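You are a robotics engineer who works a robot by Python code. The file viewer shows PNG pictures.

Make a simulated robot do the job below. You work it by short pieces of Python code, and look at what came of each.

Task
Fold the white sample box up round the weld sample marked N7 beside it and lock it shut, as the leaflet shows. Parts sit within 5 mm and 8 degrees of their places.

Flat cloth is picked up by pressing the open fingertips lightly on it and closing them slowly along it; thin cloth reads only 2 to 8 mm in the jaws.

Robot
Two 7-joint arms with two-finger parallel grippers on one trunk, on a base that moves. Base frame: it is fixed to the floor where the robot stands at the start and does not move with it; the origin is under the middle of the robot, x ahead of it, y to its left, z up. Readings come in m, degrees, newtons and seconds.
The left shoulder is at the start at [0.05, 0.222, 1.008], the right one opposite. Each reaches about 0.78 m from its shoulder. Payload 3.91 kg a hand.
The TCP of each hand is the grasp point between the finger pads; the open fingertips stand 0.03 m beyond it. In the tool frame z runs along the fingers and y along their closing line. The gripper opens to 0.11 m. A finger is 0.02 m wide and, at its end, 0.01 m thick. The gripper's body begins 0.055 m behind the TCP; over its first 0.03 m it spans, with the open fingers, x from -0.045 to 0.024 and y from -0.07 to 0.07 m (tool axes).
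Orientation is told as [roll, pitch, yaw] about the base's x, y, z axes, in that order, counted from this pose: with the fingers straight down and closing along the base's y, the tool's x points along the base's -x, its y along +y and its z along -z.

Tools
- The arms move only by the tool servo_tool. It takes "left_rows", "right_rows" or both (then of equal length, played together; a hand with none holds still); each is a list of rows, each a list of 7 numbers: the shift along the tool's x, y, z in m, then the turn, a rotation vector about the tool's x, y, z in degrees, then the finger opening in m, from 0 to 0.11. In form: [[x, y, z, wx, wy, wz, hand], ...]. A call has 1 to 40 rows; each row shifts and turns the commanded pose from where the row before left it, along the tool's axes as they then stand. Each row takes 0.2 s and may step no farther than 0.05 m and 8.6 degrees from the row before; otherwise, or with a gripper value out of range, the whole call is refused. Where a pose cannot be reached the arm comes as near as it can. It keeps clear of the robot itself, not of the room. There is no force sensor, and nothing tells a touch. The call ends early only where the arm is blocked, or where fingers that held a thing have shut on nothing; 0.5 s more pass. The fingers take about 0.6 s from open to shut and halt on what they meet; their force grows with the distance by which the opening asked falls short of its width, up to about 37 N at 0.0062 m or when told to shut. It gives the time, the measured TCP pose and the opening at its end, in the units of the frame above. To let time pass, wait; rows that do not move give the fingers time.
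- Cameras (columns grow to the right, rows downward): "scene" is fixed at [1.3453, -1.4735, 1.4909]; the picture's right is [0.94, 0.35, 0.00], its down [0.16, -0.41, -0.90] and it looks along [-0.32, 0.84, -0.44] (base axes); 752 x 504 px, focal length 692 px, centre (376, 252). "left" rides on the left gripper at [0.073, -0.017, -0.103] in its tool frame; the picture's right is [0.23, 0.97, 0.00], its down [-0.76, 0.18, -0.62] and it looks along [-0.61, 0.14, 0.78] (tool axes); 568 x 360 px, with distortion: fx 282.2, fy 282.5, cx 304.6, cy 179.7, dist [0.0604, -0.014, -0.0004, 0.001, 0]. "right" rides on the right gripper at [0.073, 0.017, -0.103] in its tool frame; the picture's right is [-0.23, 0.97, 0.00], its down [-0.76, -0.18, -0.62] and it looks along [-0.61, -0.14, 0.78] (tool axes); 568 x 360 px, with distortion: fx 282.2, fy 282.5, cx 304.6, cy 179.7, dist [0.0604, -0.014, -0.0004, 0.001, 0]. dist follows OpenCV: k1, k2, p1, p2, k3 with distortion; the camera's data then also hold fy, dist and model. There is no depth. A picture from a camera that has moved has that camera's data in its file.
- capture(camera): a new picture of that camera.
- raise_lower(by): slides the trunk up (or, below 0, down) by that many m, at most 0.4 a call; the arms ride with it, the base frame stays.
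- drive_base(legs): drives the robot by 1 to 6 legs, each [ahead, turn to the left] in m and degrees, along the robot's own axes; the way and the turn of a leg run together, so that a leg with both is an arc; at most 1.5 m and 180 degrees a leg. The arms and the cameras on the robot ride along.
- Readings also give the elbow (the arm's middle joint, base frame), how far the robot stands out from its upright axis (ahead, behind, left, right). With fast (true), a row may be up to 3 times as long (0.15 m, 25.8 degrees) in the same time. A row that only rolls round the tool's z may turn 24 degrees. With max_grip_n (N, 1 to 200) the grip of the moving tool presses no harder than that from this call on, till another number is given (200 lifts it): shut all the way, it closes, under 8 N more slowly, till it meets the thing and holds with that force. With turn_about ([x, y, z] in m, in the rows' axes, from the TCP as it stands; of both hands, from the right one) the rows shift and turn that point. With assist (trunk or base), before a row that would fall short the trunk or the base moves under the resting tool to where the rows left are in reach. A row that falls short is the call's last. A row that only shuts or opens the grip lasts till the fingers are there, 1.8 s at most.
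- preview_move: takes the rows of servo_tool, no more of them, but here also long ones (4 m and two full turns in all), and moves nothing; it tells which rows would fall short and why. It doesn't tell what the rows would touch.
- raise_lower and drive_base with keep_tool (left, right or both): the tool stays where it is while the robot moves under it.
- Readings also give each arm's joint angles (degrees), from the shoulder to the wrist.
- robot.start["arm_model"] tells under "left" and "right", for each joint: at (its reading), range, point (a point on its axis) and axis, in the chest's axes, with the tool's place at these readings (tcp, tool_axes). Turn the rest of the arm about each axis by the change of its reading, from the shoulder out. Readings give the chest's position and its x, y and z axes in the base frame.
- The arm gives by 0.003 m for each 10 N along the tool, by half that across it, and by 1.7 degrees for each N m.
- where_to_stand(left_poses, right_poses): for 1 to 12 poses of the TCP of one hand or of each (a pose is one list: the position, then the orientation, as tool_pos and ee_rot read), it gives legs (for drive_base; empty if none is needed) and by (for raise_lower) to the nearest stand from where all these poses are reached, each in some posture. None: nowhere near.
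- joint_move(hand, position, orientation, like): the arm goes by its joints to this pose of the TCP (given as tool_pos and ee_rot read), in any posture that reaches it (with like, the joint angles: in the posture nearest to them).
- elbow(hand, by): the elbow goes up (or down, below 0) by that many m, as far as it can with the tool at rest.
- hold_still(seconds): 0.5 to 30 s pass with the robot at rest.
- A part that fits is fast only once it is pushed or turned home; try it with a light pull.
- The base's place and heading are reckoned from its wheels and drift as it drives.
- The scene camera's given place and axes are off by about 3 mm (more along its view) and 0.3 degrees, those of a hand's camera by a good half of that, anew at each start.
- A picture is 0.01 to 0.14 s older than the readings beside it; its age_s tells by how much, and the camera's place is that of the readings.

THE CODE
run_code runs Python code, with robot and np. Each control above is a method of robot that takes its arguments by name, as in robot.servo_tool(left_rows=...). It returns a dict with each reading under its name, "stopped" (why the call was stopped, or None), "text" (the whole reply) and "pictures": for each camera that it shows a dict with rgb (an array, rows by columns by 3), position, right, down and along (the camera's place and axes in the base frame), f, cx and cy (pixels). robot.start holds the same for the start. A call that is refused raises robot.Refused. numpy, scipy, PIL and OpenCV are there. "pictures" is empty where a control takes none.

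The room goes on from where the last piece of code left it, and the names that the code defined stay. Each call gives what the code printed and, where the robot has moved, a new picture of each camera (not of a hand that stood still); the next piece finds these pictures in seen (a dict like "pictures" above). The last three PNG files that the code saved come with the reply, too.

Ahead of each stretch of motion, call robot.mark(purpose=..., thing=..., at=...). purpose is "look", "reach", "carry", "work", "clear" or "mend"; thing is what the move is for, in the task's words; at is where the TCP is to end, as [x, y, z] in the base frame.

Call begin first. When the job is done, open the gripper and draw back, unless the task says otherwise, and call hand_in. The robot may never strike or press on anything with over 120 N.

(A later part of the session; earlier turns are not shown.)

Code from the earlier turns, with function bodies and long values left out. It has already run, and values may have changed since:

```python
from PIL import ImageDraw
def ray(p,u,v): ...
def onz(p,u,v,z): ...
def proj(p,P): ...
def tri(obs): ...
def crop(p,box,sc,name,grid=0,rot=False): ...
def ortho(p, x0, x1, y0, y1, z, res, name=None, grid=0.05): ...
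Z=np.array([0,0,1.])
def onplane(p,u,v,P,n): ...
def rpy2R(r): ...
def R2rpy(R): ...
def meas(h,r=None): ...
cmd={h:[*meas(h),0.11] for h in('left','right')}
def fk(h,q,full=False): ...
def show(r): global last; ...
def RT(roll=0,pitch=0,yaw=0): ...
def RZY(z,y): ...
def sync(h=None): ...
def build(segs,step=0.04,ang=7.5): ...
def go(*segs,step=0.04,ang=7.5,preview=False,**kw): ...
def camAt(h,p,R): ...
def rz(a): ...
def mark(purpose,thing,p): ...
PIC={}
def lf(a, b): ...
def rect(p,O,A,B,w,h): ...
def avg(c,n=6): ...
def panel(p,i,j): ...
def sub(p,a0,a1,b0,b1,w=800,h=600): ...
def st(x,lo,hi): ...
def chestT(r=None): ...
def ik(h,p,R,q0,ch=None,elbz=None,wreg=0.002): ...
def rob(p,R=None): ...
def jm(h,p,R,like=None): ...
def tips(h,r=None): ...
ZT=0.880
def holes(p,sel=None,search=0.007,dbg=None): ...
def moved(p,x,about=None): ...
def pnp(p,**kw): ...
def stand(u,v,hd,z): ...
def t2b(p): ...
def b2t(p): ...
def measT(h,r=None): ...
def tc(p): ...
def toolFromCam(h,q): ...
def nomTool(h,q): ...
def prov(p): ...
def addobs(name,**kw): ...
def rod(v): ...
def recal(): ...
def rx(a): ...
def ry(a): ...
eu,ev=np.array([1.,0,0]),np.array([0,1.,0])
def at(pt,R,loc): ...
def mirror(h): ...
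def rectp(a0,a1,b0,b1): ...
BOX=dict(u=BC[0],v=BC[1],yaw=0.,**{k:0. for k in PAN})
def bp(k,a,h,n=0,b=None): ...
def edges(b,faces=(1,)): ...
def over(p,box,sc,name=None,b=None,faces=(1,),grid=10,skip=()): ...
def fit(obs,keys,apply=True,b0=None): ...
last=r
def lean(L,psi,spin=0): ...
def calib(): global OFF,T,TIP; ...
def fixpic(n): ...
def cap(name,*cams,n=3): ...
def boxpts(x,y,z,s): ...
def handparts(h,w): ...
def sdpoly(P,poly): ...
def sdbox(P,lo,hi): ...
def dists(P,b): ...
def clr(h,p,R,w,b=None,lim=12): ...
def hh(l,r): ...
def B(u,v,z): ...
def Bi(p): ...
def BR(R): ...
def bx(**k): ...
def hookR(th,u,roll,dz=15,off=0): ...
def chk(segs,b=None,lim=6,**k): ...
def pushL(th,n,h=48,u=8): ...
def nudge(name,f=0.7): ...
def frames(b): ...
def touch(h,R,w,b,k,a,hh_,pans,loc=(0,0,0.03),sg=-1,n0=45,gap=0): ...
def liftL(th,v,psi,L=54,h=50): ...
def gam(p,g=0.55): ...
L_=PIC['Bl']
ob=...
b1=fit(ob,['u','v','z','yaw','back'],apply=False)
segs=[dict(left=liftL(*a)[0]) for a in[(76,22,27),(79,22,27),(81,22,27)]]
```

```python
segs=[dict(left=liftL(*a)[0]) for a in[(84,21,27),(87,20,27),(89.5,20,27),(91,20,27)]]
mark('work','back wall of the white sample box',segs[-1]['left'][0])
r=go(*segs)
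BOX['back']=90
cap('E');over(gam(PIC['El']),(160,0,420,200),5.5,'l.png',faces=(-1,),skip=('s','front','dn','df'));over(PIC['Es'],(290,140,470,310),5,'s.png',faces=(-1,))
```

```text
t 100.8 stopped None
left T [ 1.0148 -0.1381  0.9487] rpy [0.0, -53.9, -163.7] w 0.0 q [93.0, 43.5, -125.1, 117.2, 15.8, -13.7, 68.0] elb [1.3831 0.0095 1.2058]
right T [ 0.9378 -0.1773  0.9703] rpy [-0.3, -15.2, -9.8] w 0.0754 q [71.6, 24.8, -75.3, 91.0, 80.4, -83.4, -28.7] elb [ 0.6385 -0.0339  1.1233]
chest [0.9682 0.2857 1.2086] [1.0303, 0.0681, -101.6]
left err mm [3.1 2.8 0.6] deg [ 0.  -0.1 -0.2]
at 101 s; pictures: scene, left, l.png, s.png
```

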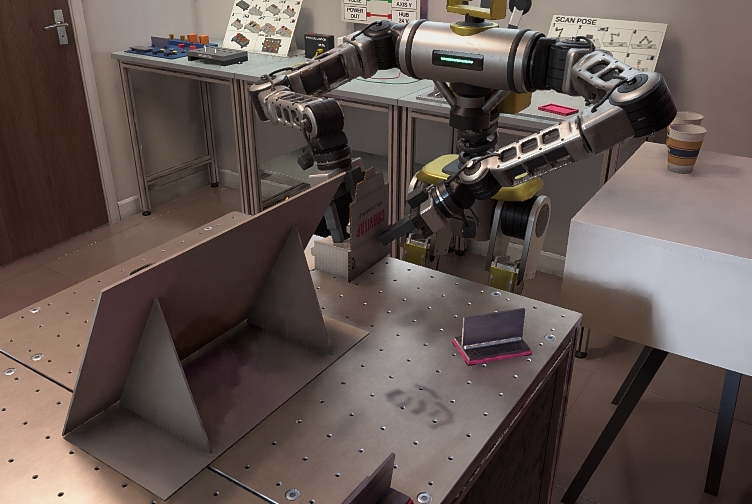

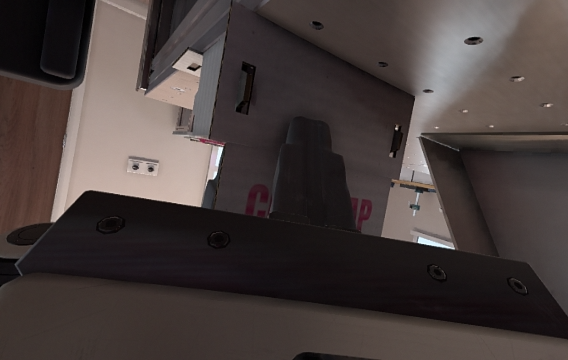

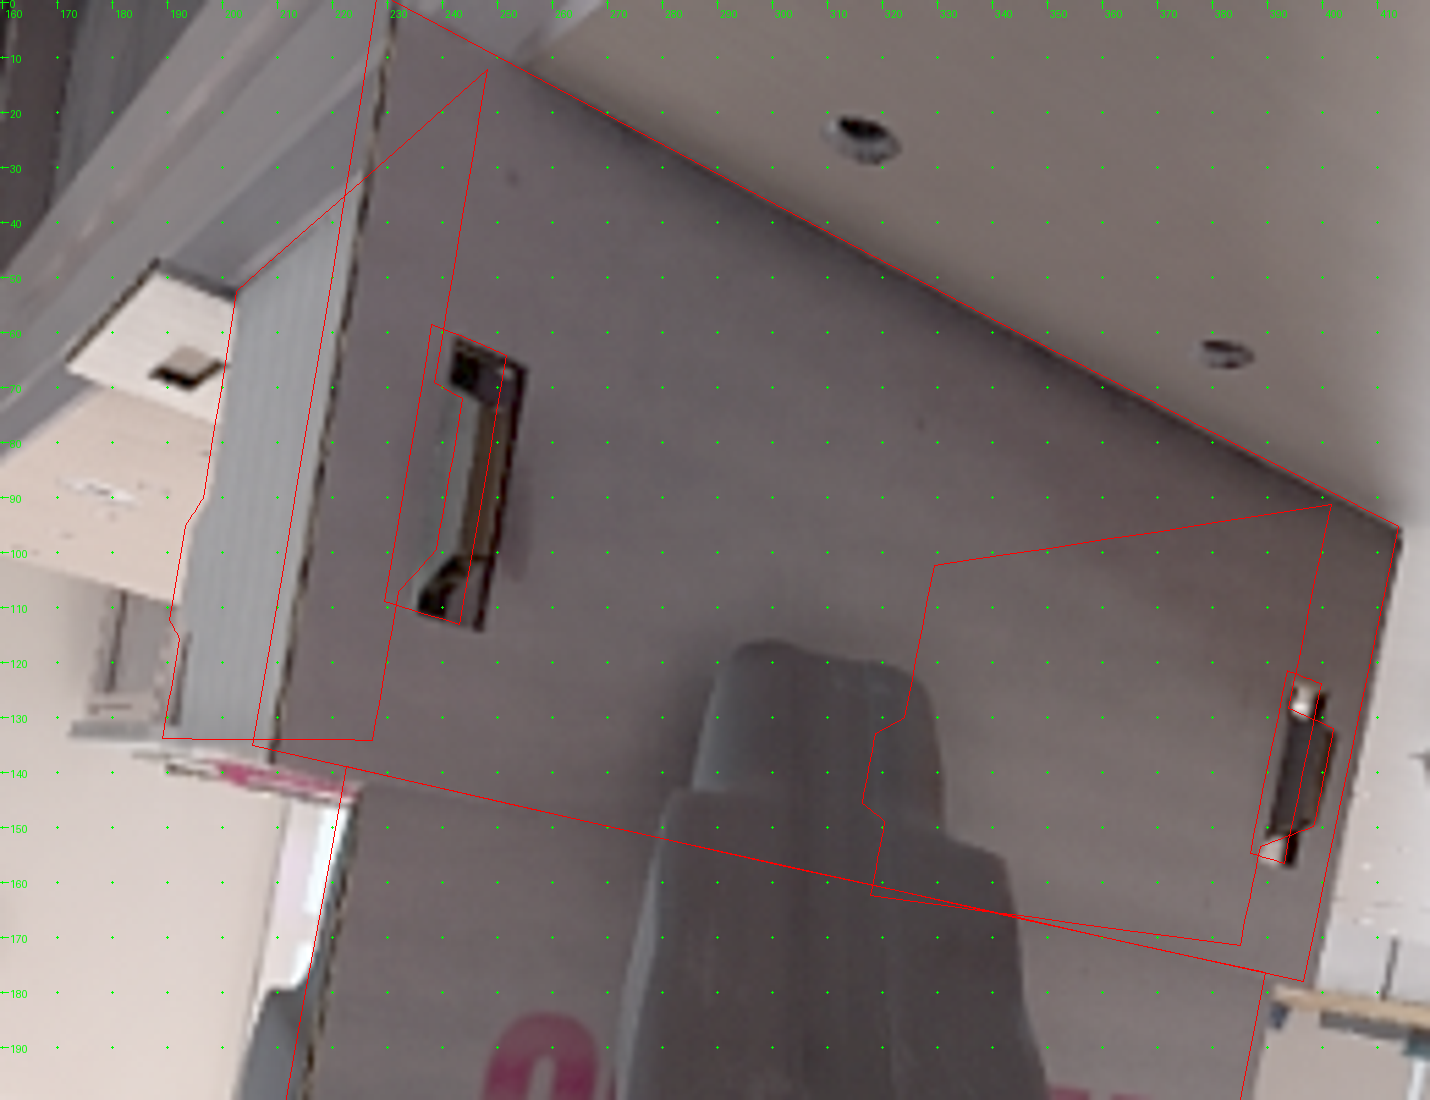

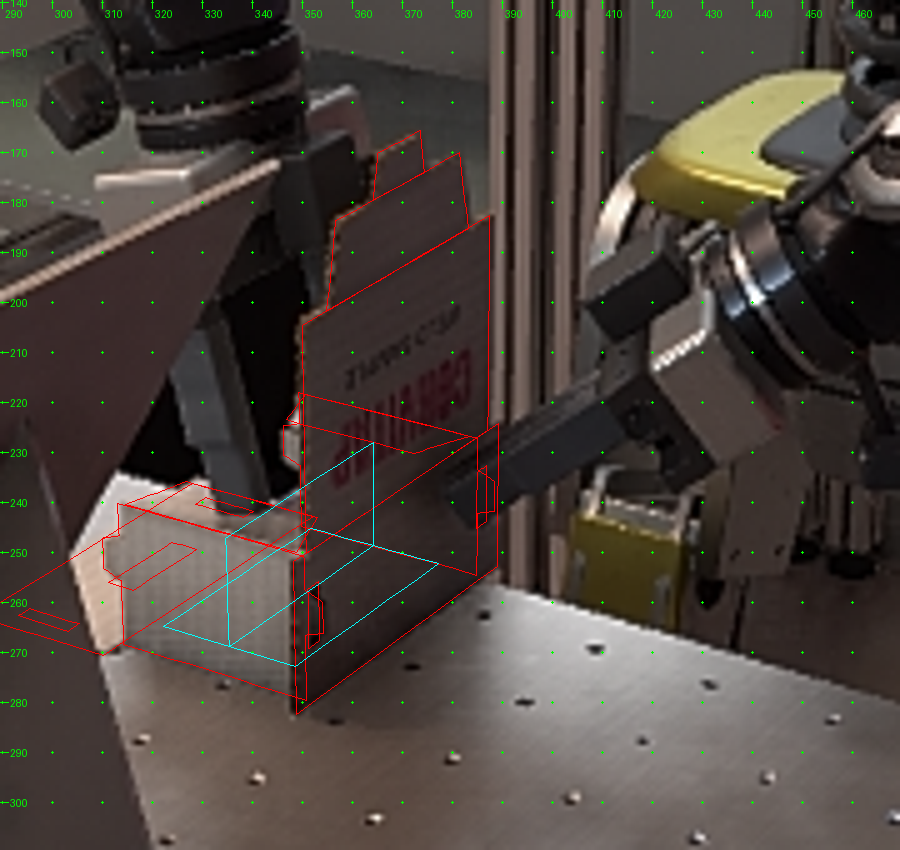

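```python
p=cmd['left'][0]+[0.0085,0.0005,-0.001]
mark('work','back wall of the white sample box',p)
r=go(dict(left=(p,),n=2))
cap('F');over(gam(PIC['Fl']),(160,0,420,200),4,'l.png',faces=(-1,),skip=('s','front','dn','df'));over(PIC['Fs'],(290,140,470,310),5,'s.png',faces=(-1,))
```

```text
t 101.5 stopped None
left T [ 1.0201 -0.1386  0.9502] rpy [0.1, -54.2, -163.6] w 0.0 q [93.1, 44.9, -125.3, 117.5, 15.4, -13.0, 67.5] elb [1.3917 0.017  1.2065]
right T [ 0.9367 -0.1767  0.9701] rpy [-0.3, -15.2, -9.8] w 0.0754 q [71.6, 24.8, -75.3, 91.0, 80.5, -83.4, -28.7] elb [ 0.6385 -0.0339  1.1233]
chest [0.9678 0.2855 1.2087] [1.0302, 0.0681, -101.6]
left err mm [-0.1  1.8  3.1] deg [-0.2  0.2  0. ]
at 102 s; pictures: scene, left, l.png, s.png
```

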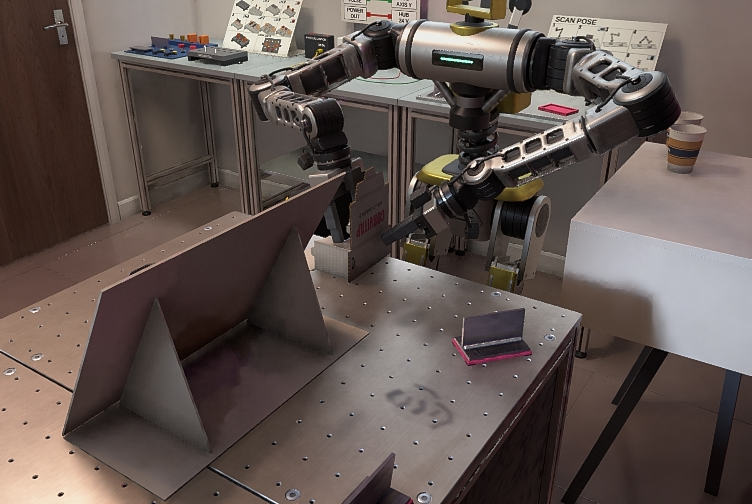

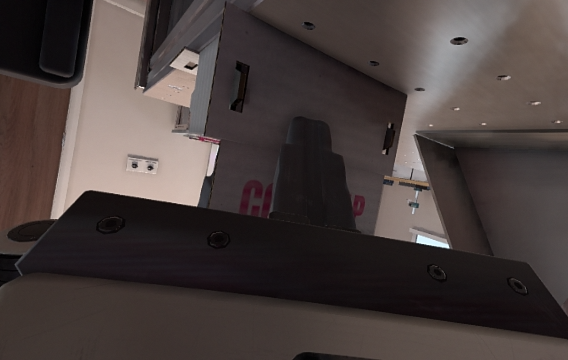

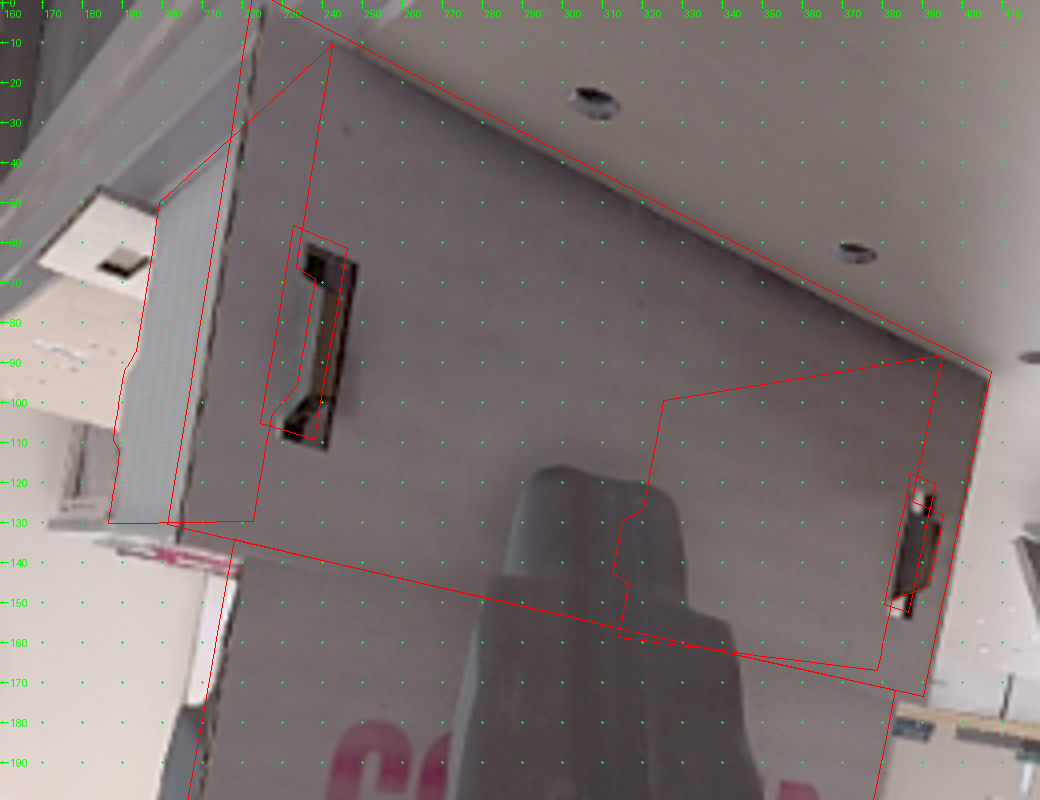

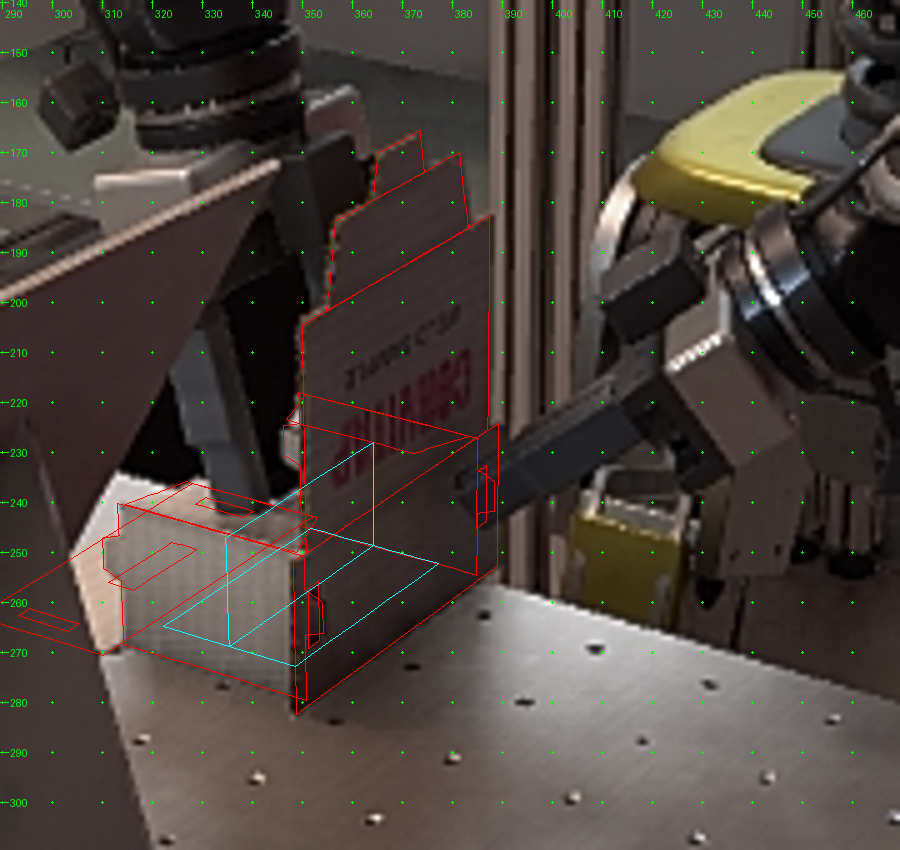

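```python
BOX.update(u=0.9395,v=-0.1748,yaw=1.6,near=91.7,far=91.7)
p=cmd['right'][0]+[-0.006,0,0.03]
mark('clear','side walls of the white sample box',p)
r=go(dict(right=(cmd['right'][0]+[0,0,0.012],None,0.08),n=2),dict(right=(p,None,0.086),n=2))
BOX.update(dn=52,df=52)
cap('G');over(gam(PIC['Gl']),(160,0,420,200),4,'l.png',faces=(-1,),skip=('s','front','dn','df'));over(PIC['Gr'],(120,0,480,230),4,'r.png',faces=(-1,))
```

```text
t 102.8 stopped None
left T [ 1.0202 -0.1388  0.9498] rpy [0.0, -54.2, -163.6] w 0.0 q [93.1, 45.0, -125.3, 117.5, 15.4, -13.0, 67.5] elb [1.3917 0.017  1.2065]
right T [ 0.9301 -0.1749  0.9964] rpy [-0.1, -14.9, -9.9] w 0.0856 q [73.8, 25.7, -73.6, 92.5, 82.7, -86.4, -27.9] elb [ 0.6352 -0.0333  1.1362]
chest [0.9661 0.2845 1.2078] [1.0303, 0.0681, -101.6]
right err mm [-1.   2.2  0.7] deg [-0.1  0.1 -0.2]
at 103 s; pictures: scene, right, l.png, r.png
```

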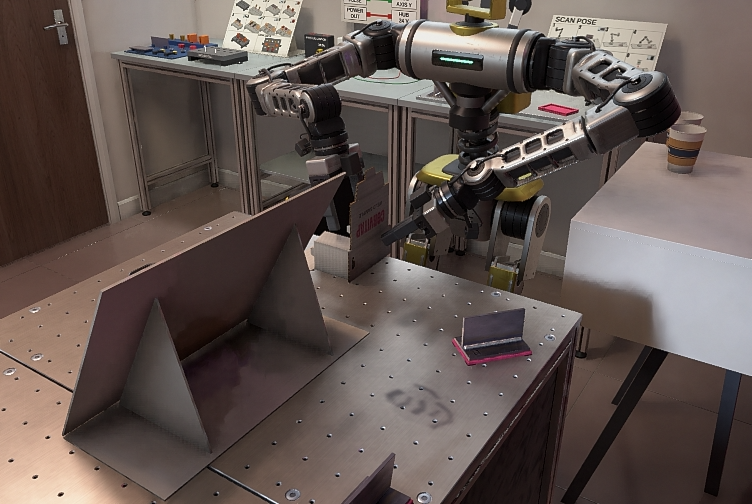

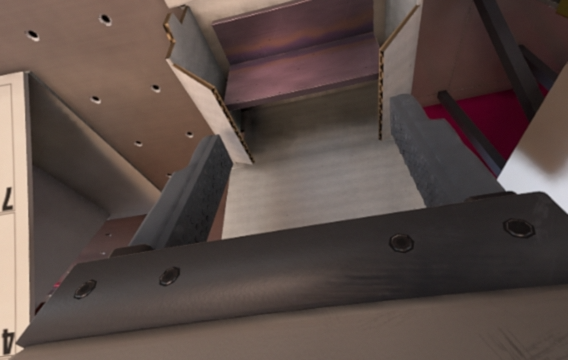

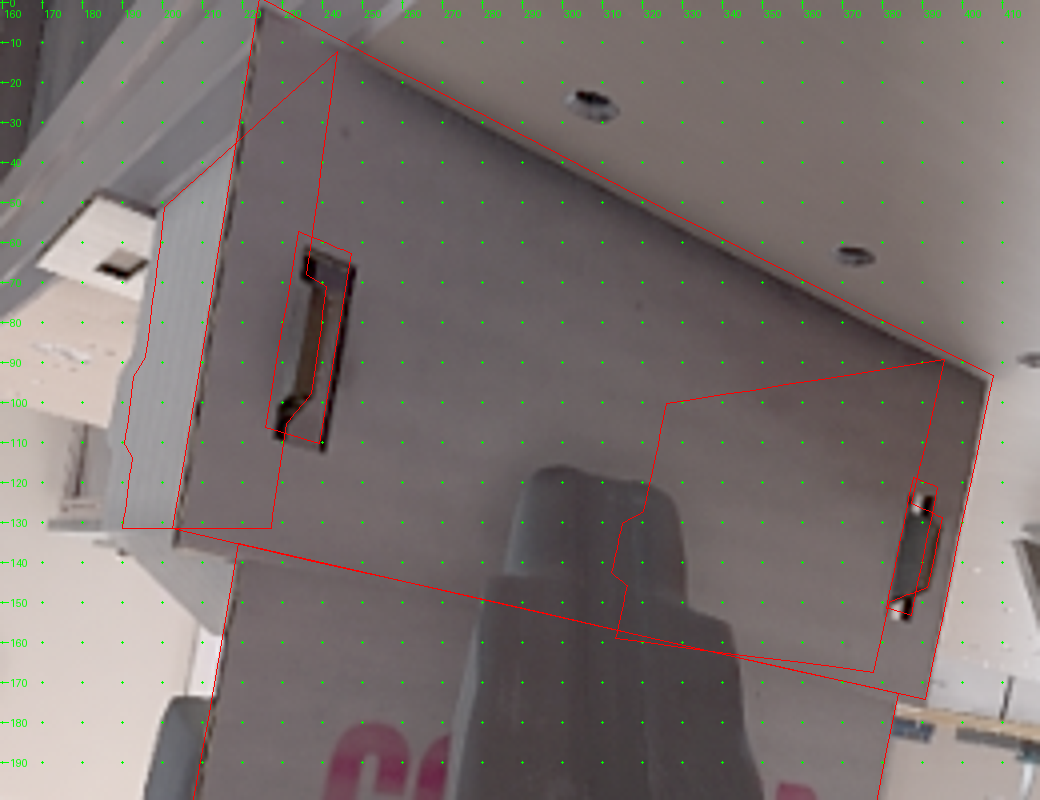

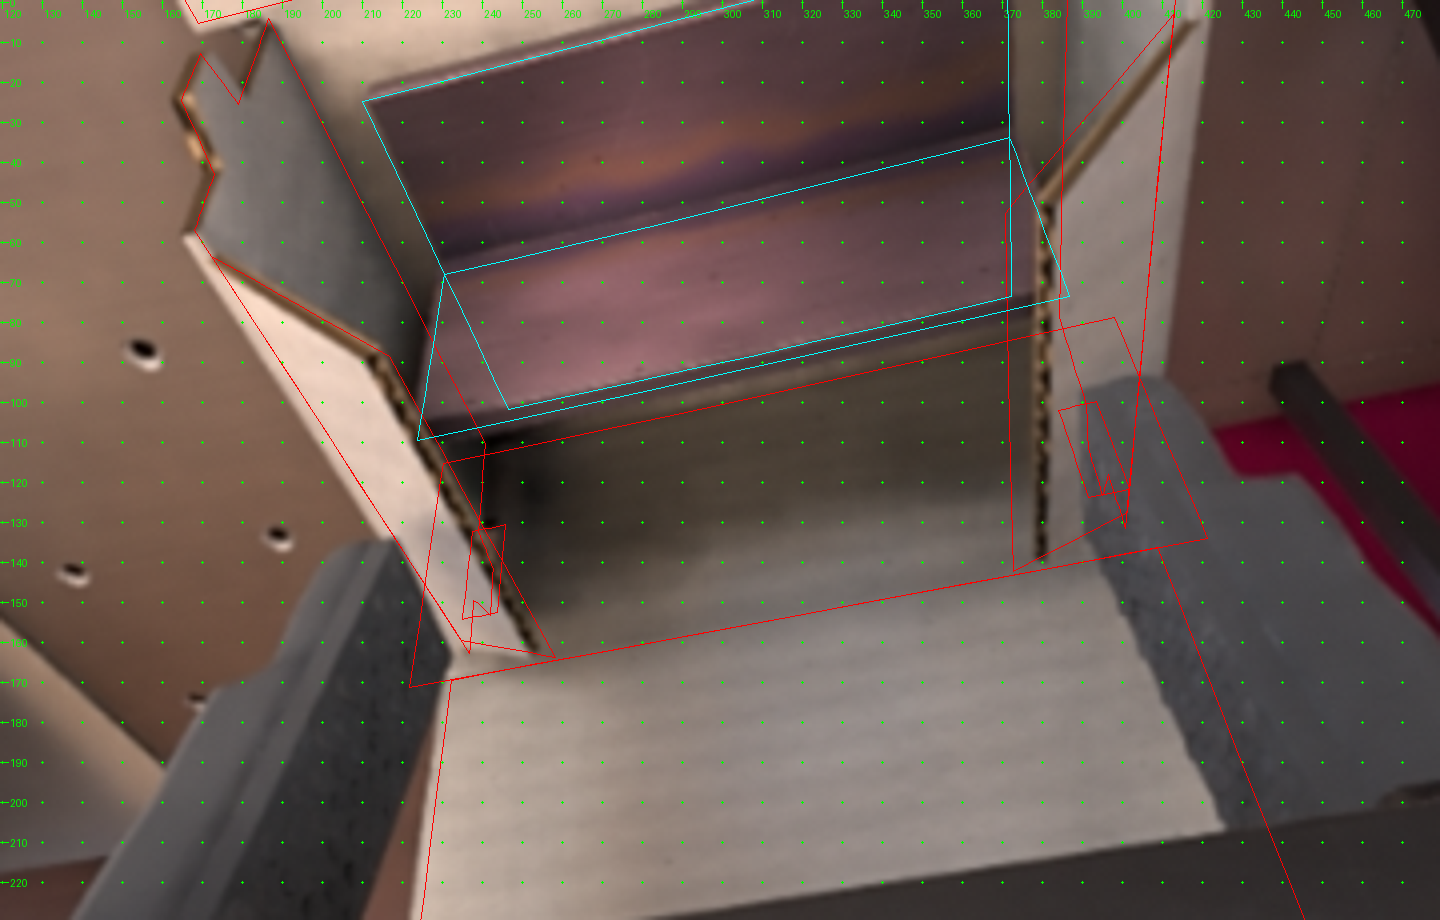

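```python
BOX.update(u=0.939,v=-0.1745,yaw=1.7,near=89.4,far=89.6,dn=50,df=50)
def liftR(th,v,psi,L=50,h=48):
    R=BR(lean(L,psi));b=bx(front=th);p,n=touch('right',R,0,b,'front',v,h,('front',));return (p,R,0.0),n,b
print('table edge at front wall',Bi([0.845,-0.115,ZT]))
for v in(70,72,74,76):
  for L in(50,56):
    P,n,b=liftR(0,v,100,L);print(v,L,round(n,1),clr('right',*P,b,40))
Rpz=BR(lean(42,75));ppz=at(B(-2,52,62),Rpz,[0.0095,0,0.03]);print(clr('left',ppz,Rpz,0,bx(dn=85),25),ik('left',ppz,Rpz,last['left_joint angles']))
```

```text
table edge at front wall [-92.2  62.3   0. ]
70 50 15.0 {'f+:front': 0.5, 'f+:table': 1.8, 'f-:front': 0.0, 'f-:table': 0.4, 'body:pendant': 33.6}
70 56 13.8 {'f+:front': 0.3, 'f+:table': 2.6, 'f-:front': 0.1, 'f-:table': 1.1, 'body:pendant': 32.4, 'wrist:pendant': 32.9}
72 50 13.7 {'f+:front': 1.0, 'f+:table': 3.8, 'f-:front': -0.0, 'f-:table': 2.4, 'body:pendant': 33.5}
72 56 12.5 {'f+:front': 0.7, 'f+:table': 4.6, 'f-:front': -0.0, 'f-:table': 3.1, 'body:pendant': 32.3, 'wrist:pendant': 33.5}
74 50 12.4 {'f+:front': 1.3, 'f+:table': 5.8, 'f-:front': 0.0, 'f-:table': 4.4, 'body:pendant': 33.5}
74 56 11.4 {'f+:front': 1.0, 'f+:table': 6.6, 'f-:front': -0.0, 'f-:table': 5.1, 'body:pendant': 32.3, 'wrist:pendant': 34.1}
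76 50 9.9 {'f+:front': 0.5, 'f+:table': 7.8, 'f-:front': 0.0, 'f-:table': 6.4, 'body:pendant': 33.4}
76 56 9.2 {'f+:front': -0.0, 'f+:table': 8.6, 'f-:front': -0.0, 'f-:table': 7.1, 'body:pendant': 32.2, 'wrist:pendant': 35.4}
{'f+:near': 6.4, 'f+:dn': 1.4, 'f+:sample': 10.2, 'f-:near': 5.1, 'f-:dn': 1.6, 'f-:sample': 10.4, 'body:lid': 8.6, 'body:tuck': 23.7} (array([ 76.6,  15. , -98.7, 119.9,  30.8, -89. ,  94.6]), 0.0, array([ 1.249, -0.047,  1.137]))
at 103 s; pictures: none, as the robot has not moved
```

```python
fplan=[(0,73,94,53),(7,72,94,53),(15,69,96,53),(23,66,99,53),(31,63,103,53),(39,60,109,53),(47,55,117,53),(54,48,125,52),(60,41,133,51),(65,35,140,50),(69,31,146,50)]
BOXp=bx(dn=80)
for a in fplan:
    P,n,b=liftR(*a);print(a,round(n,1),clr('right',*P,b,12),hh((ppz,Rpz,0),P))
P,n,b=liftR(*fplan[0]);readyR=P[0]+[0,0.012,-0.004]
hov=ppz+[0,0.008,0.02]
segs=[dict(right=(B(-45,10,135),BR(lean(22,170)),0.06),left=(B(100,70,82),BR(lean(50,38)))),
      dict(right=(B(-85,70,95),BR(lean(40,130)),0.01),left=(B(75,112,100),BR(lean(45,58)))),
      dict(right=(readyR+[0,0.003,0.025],BR(lean(51,100)),0.0),left=(hov+[0.018,0.016,0.005],Rpz)),
      dict(right=(readyR,P[1]),left=(hov,Rpz),step=0.013)]
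chk(segs,step=0.012,lim=8)
r=go(*segs,dict(left=(ppz-Z*0.004,)),*[dict(right=liftR(*a)[0]) for a in fplan],preview=True)
print(ik('right',readyR,P[1],last['right_joint angles']))
```

```text
(0, 73, 94, 53) 11.3 {'f+:front': 0.0, 'f+:table': 5.1, 'f-:front': 0.0, 'f-:table': 4.4} 42.1
(7, 72, 94, 53) 12.5 {'f+:front': 0.1, 'f+:table': 4.6, 'f-:front': 0.1, 'f-:table': 4.0} 37.9
(15, 69, 96, 53) 15.8 {'f+:front': 0.0, 'f+:table': 4.3, 'f-:front': 1.5, 'f-:table': 3.7} 34.8
(23, 66, 99, 53) 17.8 {'f+:front': 0.1, 'f+:table': 5.1, 'f-:front': 2.1, 'f-:table': 4.0} 31.9
(31, 63, 103, 53) 19.4 {'f+:front': 0.0, 'f+:table': 5.9, 'f-:front': 3.2, 'f-:table': 4.5} 30.3
(39, 60, 109, 53) 19.2 {'f+:front': 0.0, 'f+:table': 9.1, 'f-:front': 5.6, 'f-:table': 8.6} 30.0
(47, 55, 117, 53) 17.8 {'f+:front': 0.0, 'f-:front': 7.5} 31.3
(54, 48, 125, 52) 15.0 {'f+:front': 0.0, 'f-:front': 6.6, 'cam:pendant': 8.8} 32.3
(60, 41, 133, 51) 14.3 {'f+:front': -0.0, 'f-:front': 5.8, 'cam:pendant': -7.1} 36.0
(65, 35, 140, 50) 13.4 {'f+:front': -0.0, 'f-:front': 4.8, 'cam:pendant': -10.0} 39.1
(69, 31, 146, 50) 12.4 {'f+:front': -0.0, 'f-:front': 3.8, 'cam:pendant': -13.4} 42.5
14 {'right': {}, 'left': {'f+:lid': 7.5}} 61.6
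15 {'right': {}, 'left': {'f+:lid': 7.2}} 54.0
30 every row is in reach
(array([ 25.9,  46.1, -79.7, 132.8, -19. , -79.9,  81.3]), 0.0, array([0.544, 0.132, 1.011]))
at 103 s; pictures: scene
```

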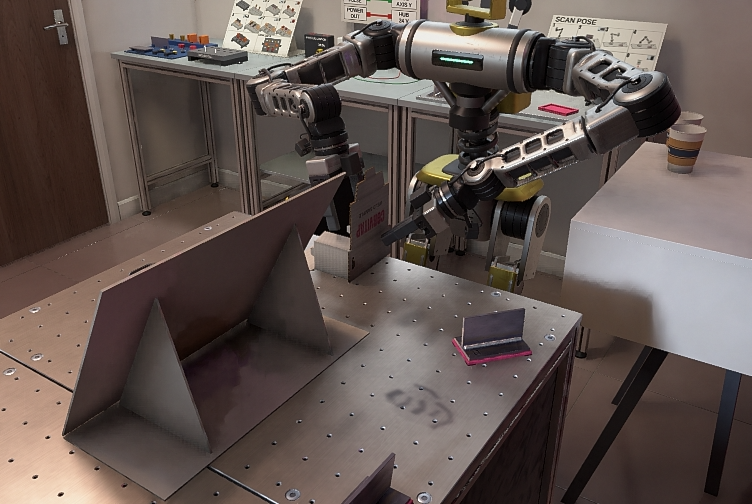

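```python
def drawbox(p,lo,hi,box,sc,g=0.5):
    im=crop(gam(p,g),box,sc,'/tmp/_.jpg',grid=10);d=ImageDraw.Draw(im)
    C=np.array([[x,y,z] for x in(lo[0],hi[0]) for y in(lo[1],hi[1]) for z in(lo[2],hi[2])])
    for i in range(8):
        for j in range(i):
            if (C[i]!=C[j]).sum()==1:
                uv=(proj(p,C[i]+np.linspace(0,1,9)[:,None]*(C[j]-C[i]))-box[:2]+.5)*sc;d.line([tuple(x) for x in uv],fill=(255,0,0))
    return im
lo,hi=(0.65,-0.055,0.72),(0.715,0.215,0.91)
drawbox(PIC['ml'],lo,hi,(0,0,220,200),4).save('l.png');drawbox(PIC['bs'],lo,hi,(240,140,390,260),7).save('s.png');drawbox(PIC['Al'],lo,hi,(0,0,220,150),4).save('l2.png')
```

```text
at 103 s; pictures: l.png, s.png, l2.png
```

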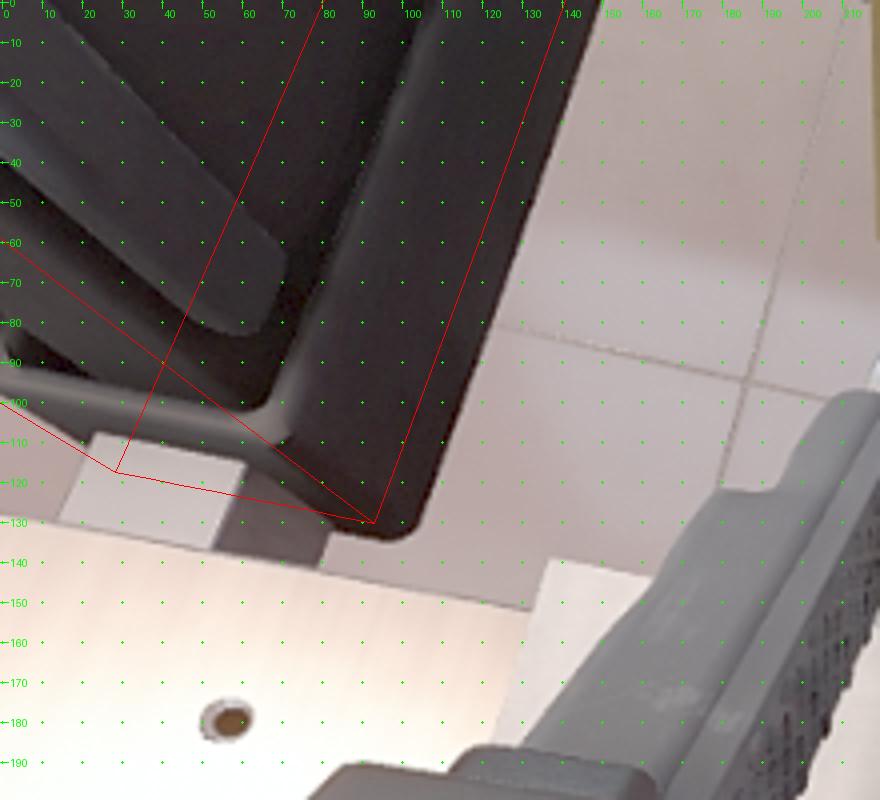

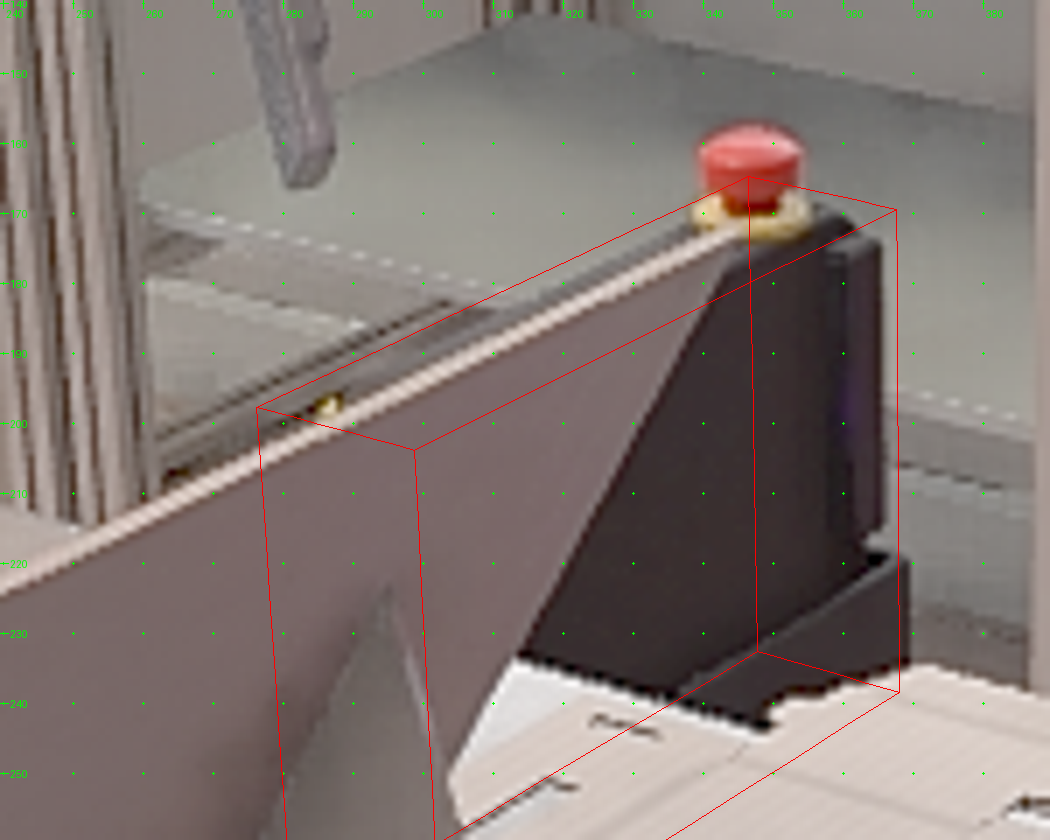

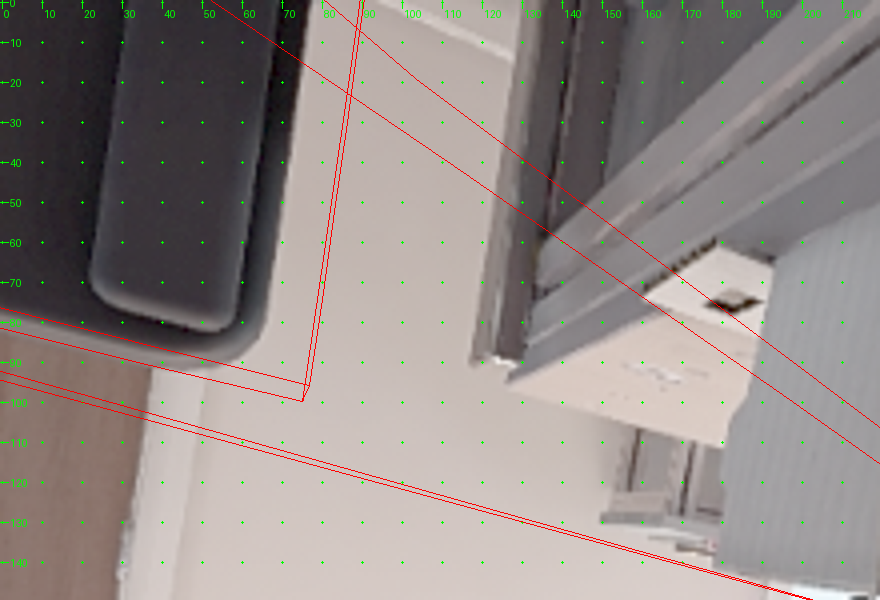

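```python
_d=dists
def dists(P,b):
    o=_d(P,b);o['pendant']=np.minimum(sdbox(P,(0.645,-0.055,0.7),(0.725,0.22,0.913)),sdbox(P,(0.65,0.15,0.9),(0.7,0.21,0.945)))*1000;return o
mark('reach','front wall of the white sample box',readyR)
r=go(*segs[:3],step=0.028,ang=7)
if b2t(last['right_elbow'])[2]>1.03: r=go(segs[3])
cap('H');over(gam(PIC['Hr'],0.7),(100,60,500,240),3.8,'r.png',skip=('s',));over(gam(PIC['Hl'],0.7),(100,0,500,230),3.8,'l.png',faces=(-1,),skip=('s',))
```

```text
t 106.0 stopped None
left T [ 0.9565 -0.086   0.9965] rpy [0.2, -41.9, -115.5] w 0.0 q [87.8, 15.9, -104.0, 128.3, 38.1, -89.1, 103.8] elb [ 1.2551 -0.0568  1.1948]
right T [ 0.8441 -0.0639  0.909 ] rpy [0.5, -51.1, -90.9] w 0.0001 q [23.2, 49.1, -72.1, 138.4, -11.8, -76.5, 72.1] elb [0.5331 0.1426 1.0175]
chest [0.9662 0.2845 1.2076] [1.0303, 0.0681, -101.6]
right err mm [ 0.6  1.4 -0. ] deg [-0.1 -0.3 -0.2]
left err mm [ 0.  -0.   0.8] deg [ 0.  -0.1 -0. ]
at 106 s; pictures: scene, right, left, r.png, l.png
```

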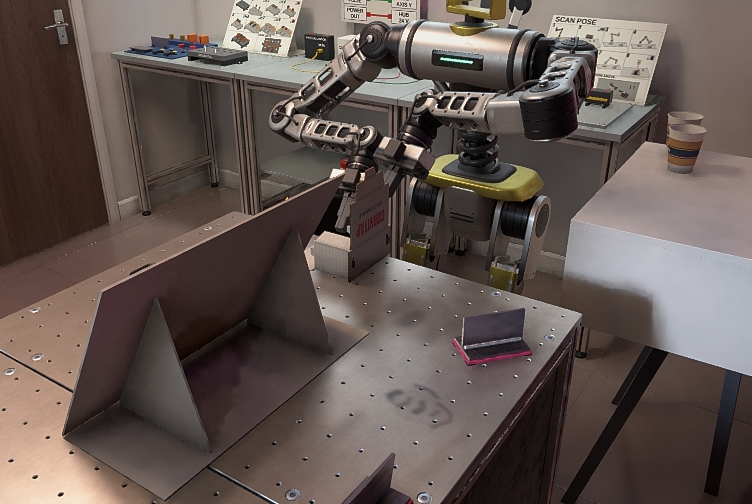

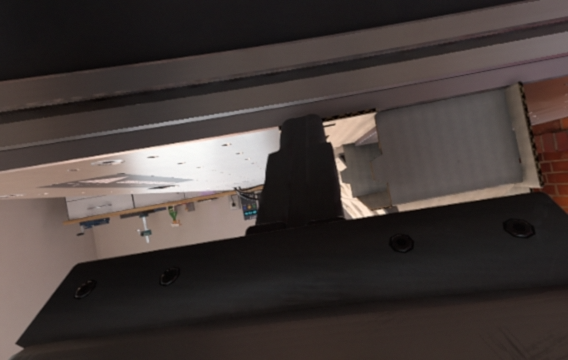

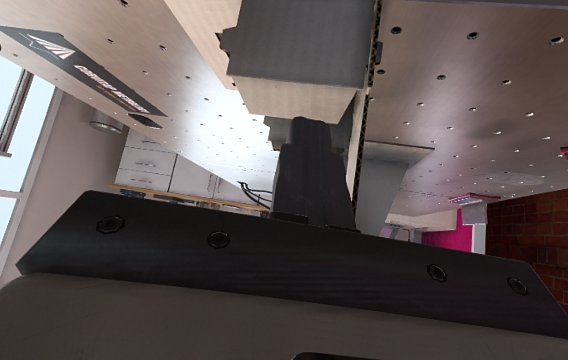

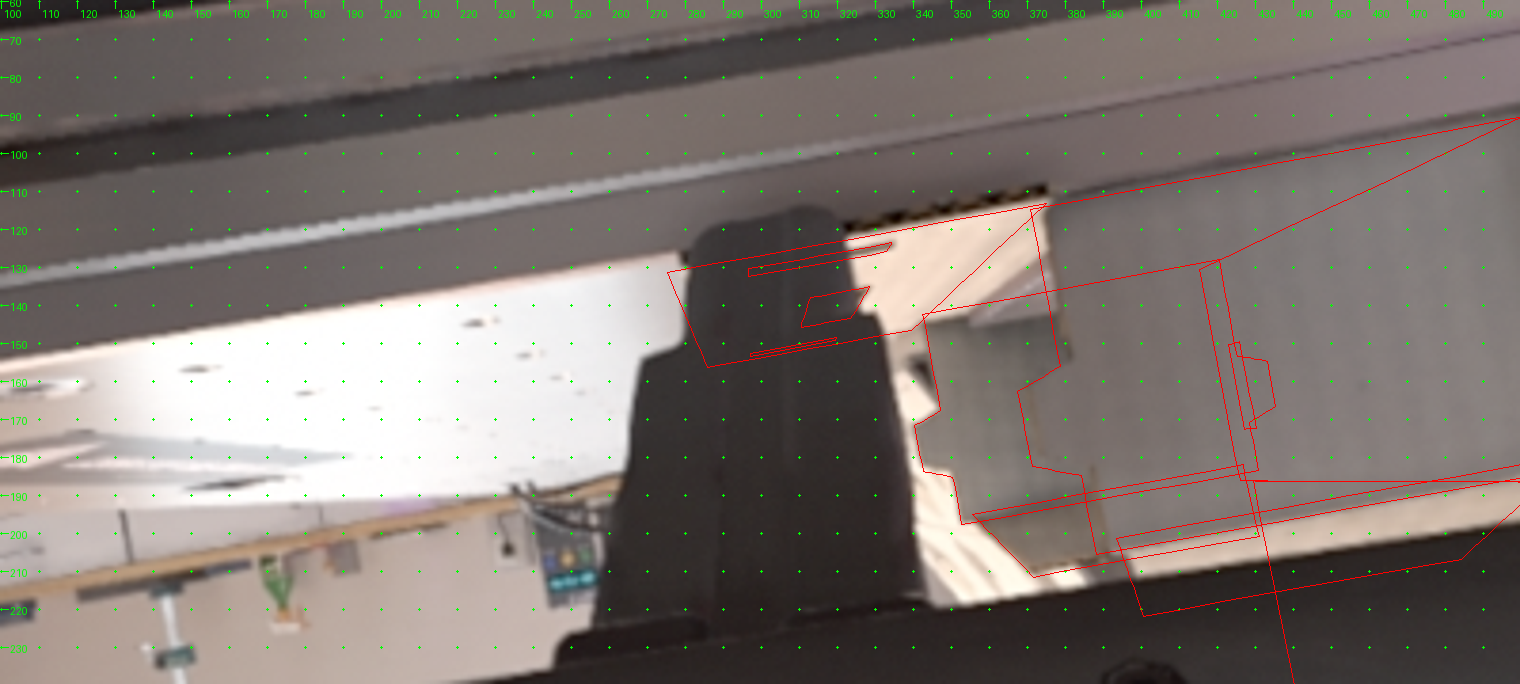

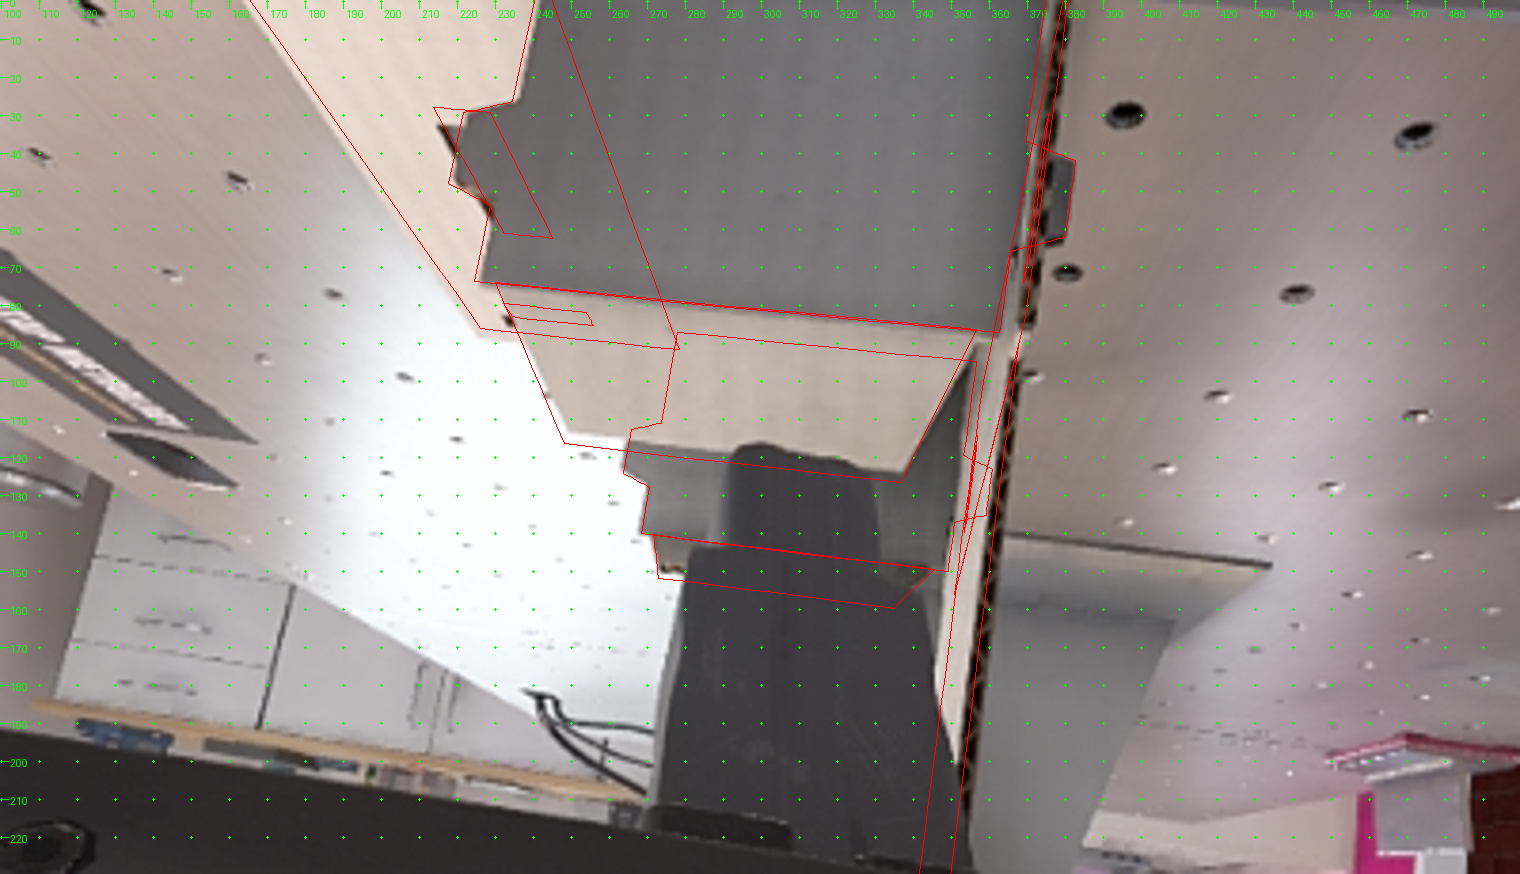

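```python
mark('reach','front wall of the white sample box',readyR)
r=robot.elbow(hand='right',by=0.07);show(r)
cmd['right'][0]=cmd['right'][0]+[0,0.001,0]
P0f=liftR(*fplan[0])[0]
r=go(dict(right=(readyR,P0f[1]),left=(ppz+[0,0.001,0.009],Rpz),step=0.013),dict(right=(P0f[0]-Z*0.003,),left=(ppz-Z*0.0045,),n=3))
BOX['dn']=82
cap('I');over(gam(PIC['Ir'],0.7),(160,60,560,240),3.8,'r.png',skip=('s',),faces=(-1,));over(gam(PIC['Il'],0.7),(100,0,500,230),3.8,'l.png',faces=(-1,),skip=('s',))
print(clr('right',*PIC['Ir']['tool'],0))
```

```text
t 107.3 stopped None
left T [ 0.9568 -0.0859  0.9965] rpy [0.2, -41.8, -115.7] w 0.0 q [87.8, 16.0, -104.0, 128.4, 38.1, -89.1, 103.8] elb [ 1.2551 -0.0568  1.1948]
right T [ 0.8442 -0.0634  0.9088] rpy [0.2, -51.4, -90.6] w 0.0001 q [55.4, 49.5, -105.9, 138.5, -8.9, -80.5, 93.6] elb [0.5306 0.0605 1.0839]
chest [0.9663 0.2844 1.2073] [1.0303, 0.0681, -101.6]
t 108.9 stopped None
left T [ 0.9391 -0.1095  0.9695] rpy [0.3, -42.4, -115.5] w 0.0 q [85.4, 12.8, -106.9, 119.9, 34.5, -84.2, 102.8] elb [ 1.2387 -0.0571  1.1792]
right T [ 0.8438 -0.0811  0.8836] rpy [0.5, -53.0, -96.8] w 0.0001 q [51.4, 45.5, -104.2, 131.4, -12.4, -82.8, 97.9] elb [0.55   0.0626 1.0631]
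chest [0.9663 0.2847 1.2076] [1.0303, 0.0681, -101.6]
right err mm [ 0.3 -0.7 -1.4] deg [-0.  -0.3 -0.1]
left err mm [0.7 0.4 3.4] deg [-0.5 -0.1  0. ]
{'f+:front': 2.2, 'f+:table': 4.5, 'f-:front': 1.7, 'f-:table': 3.8}
at 109 s; pictures: scene, right, left, r.png, l.png
```

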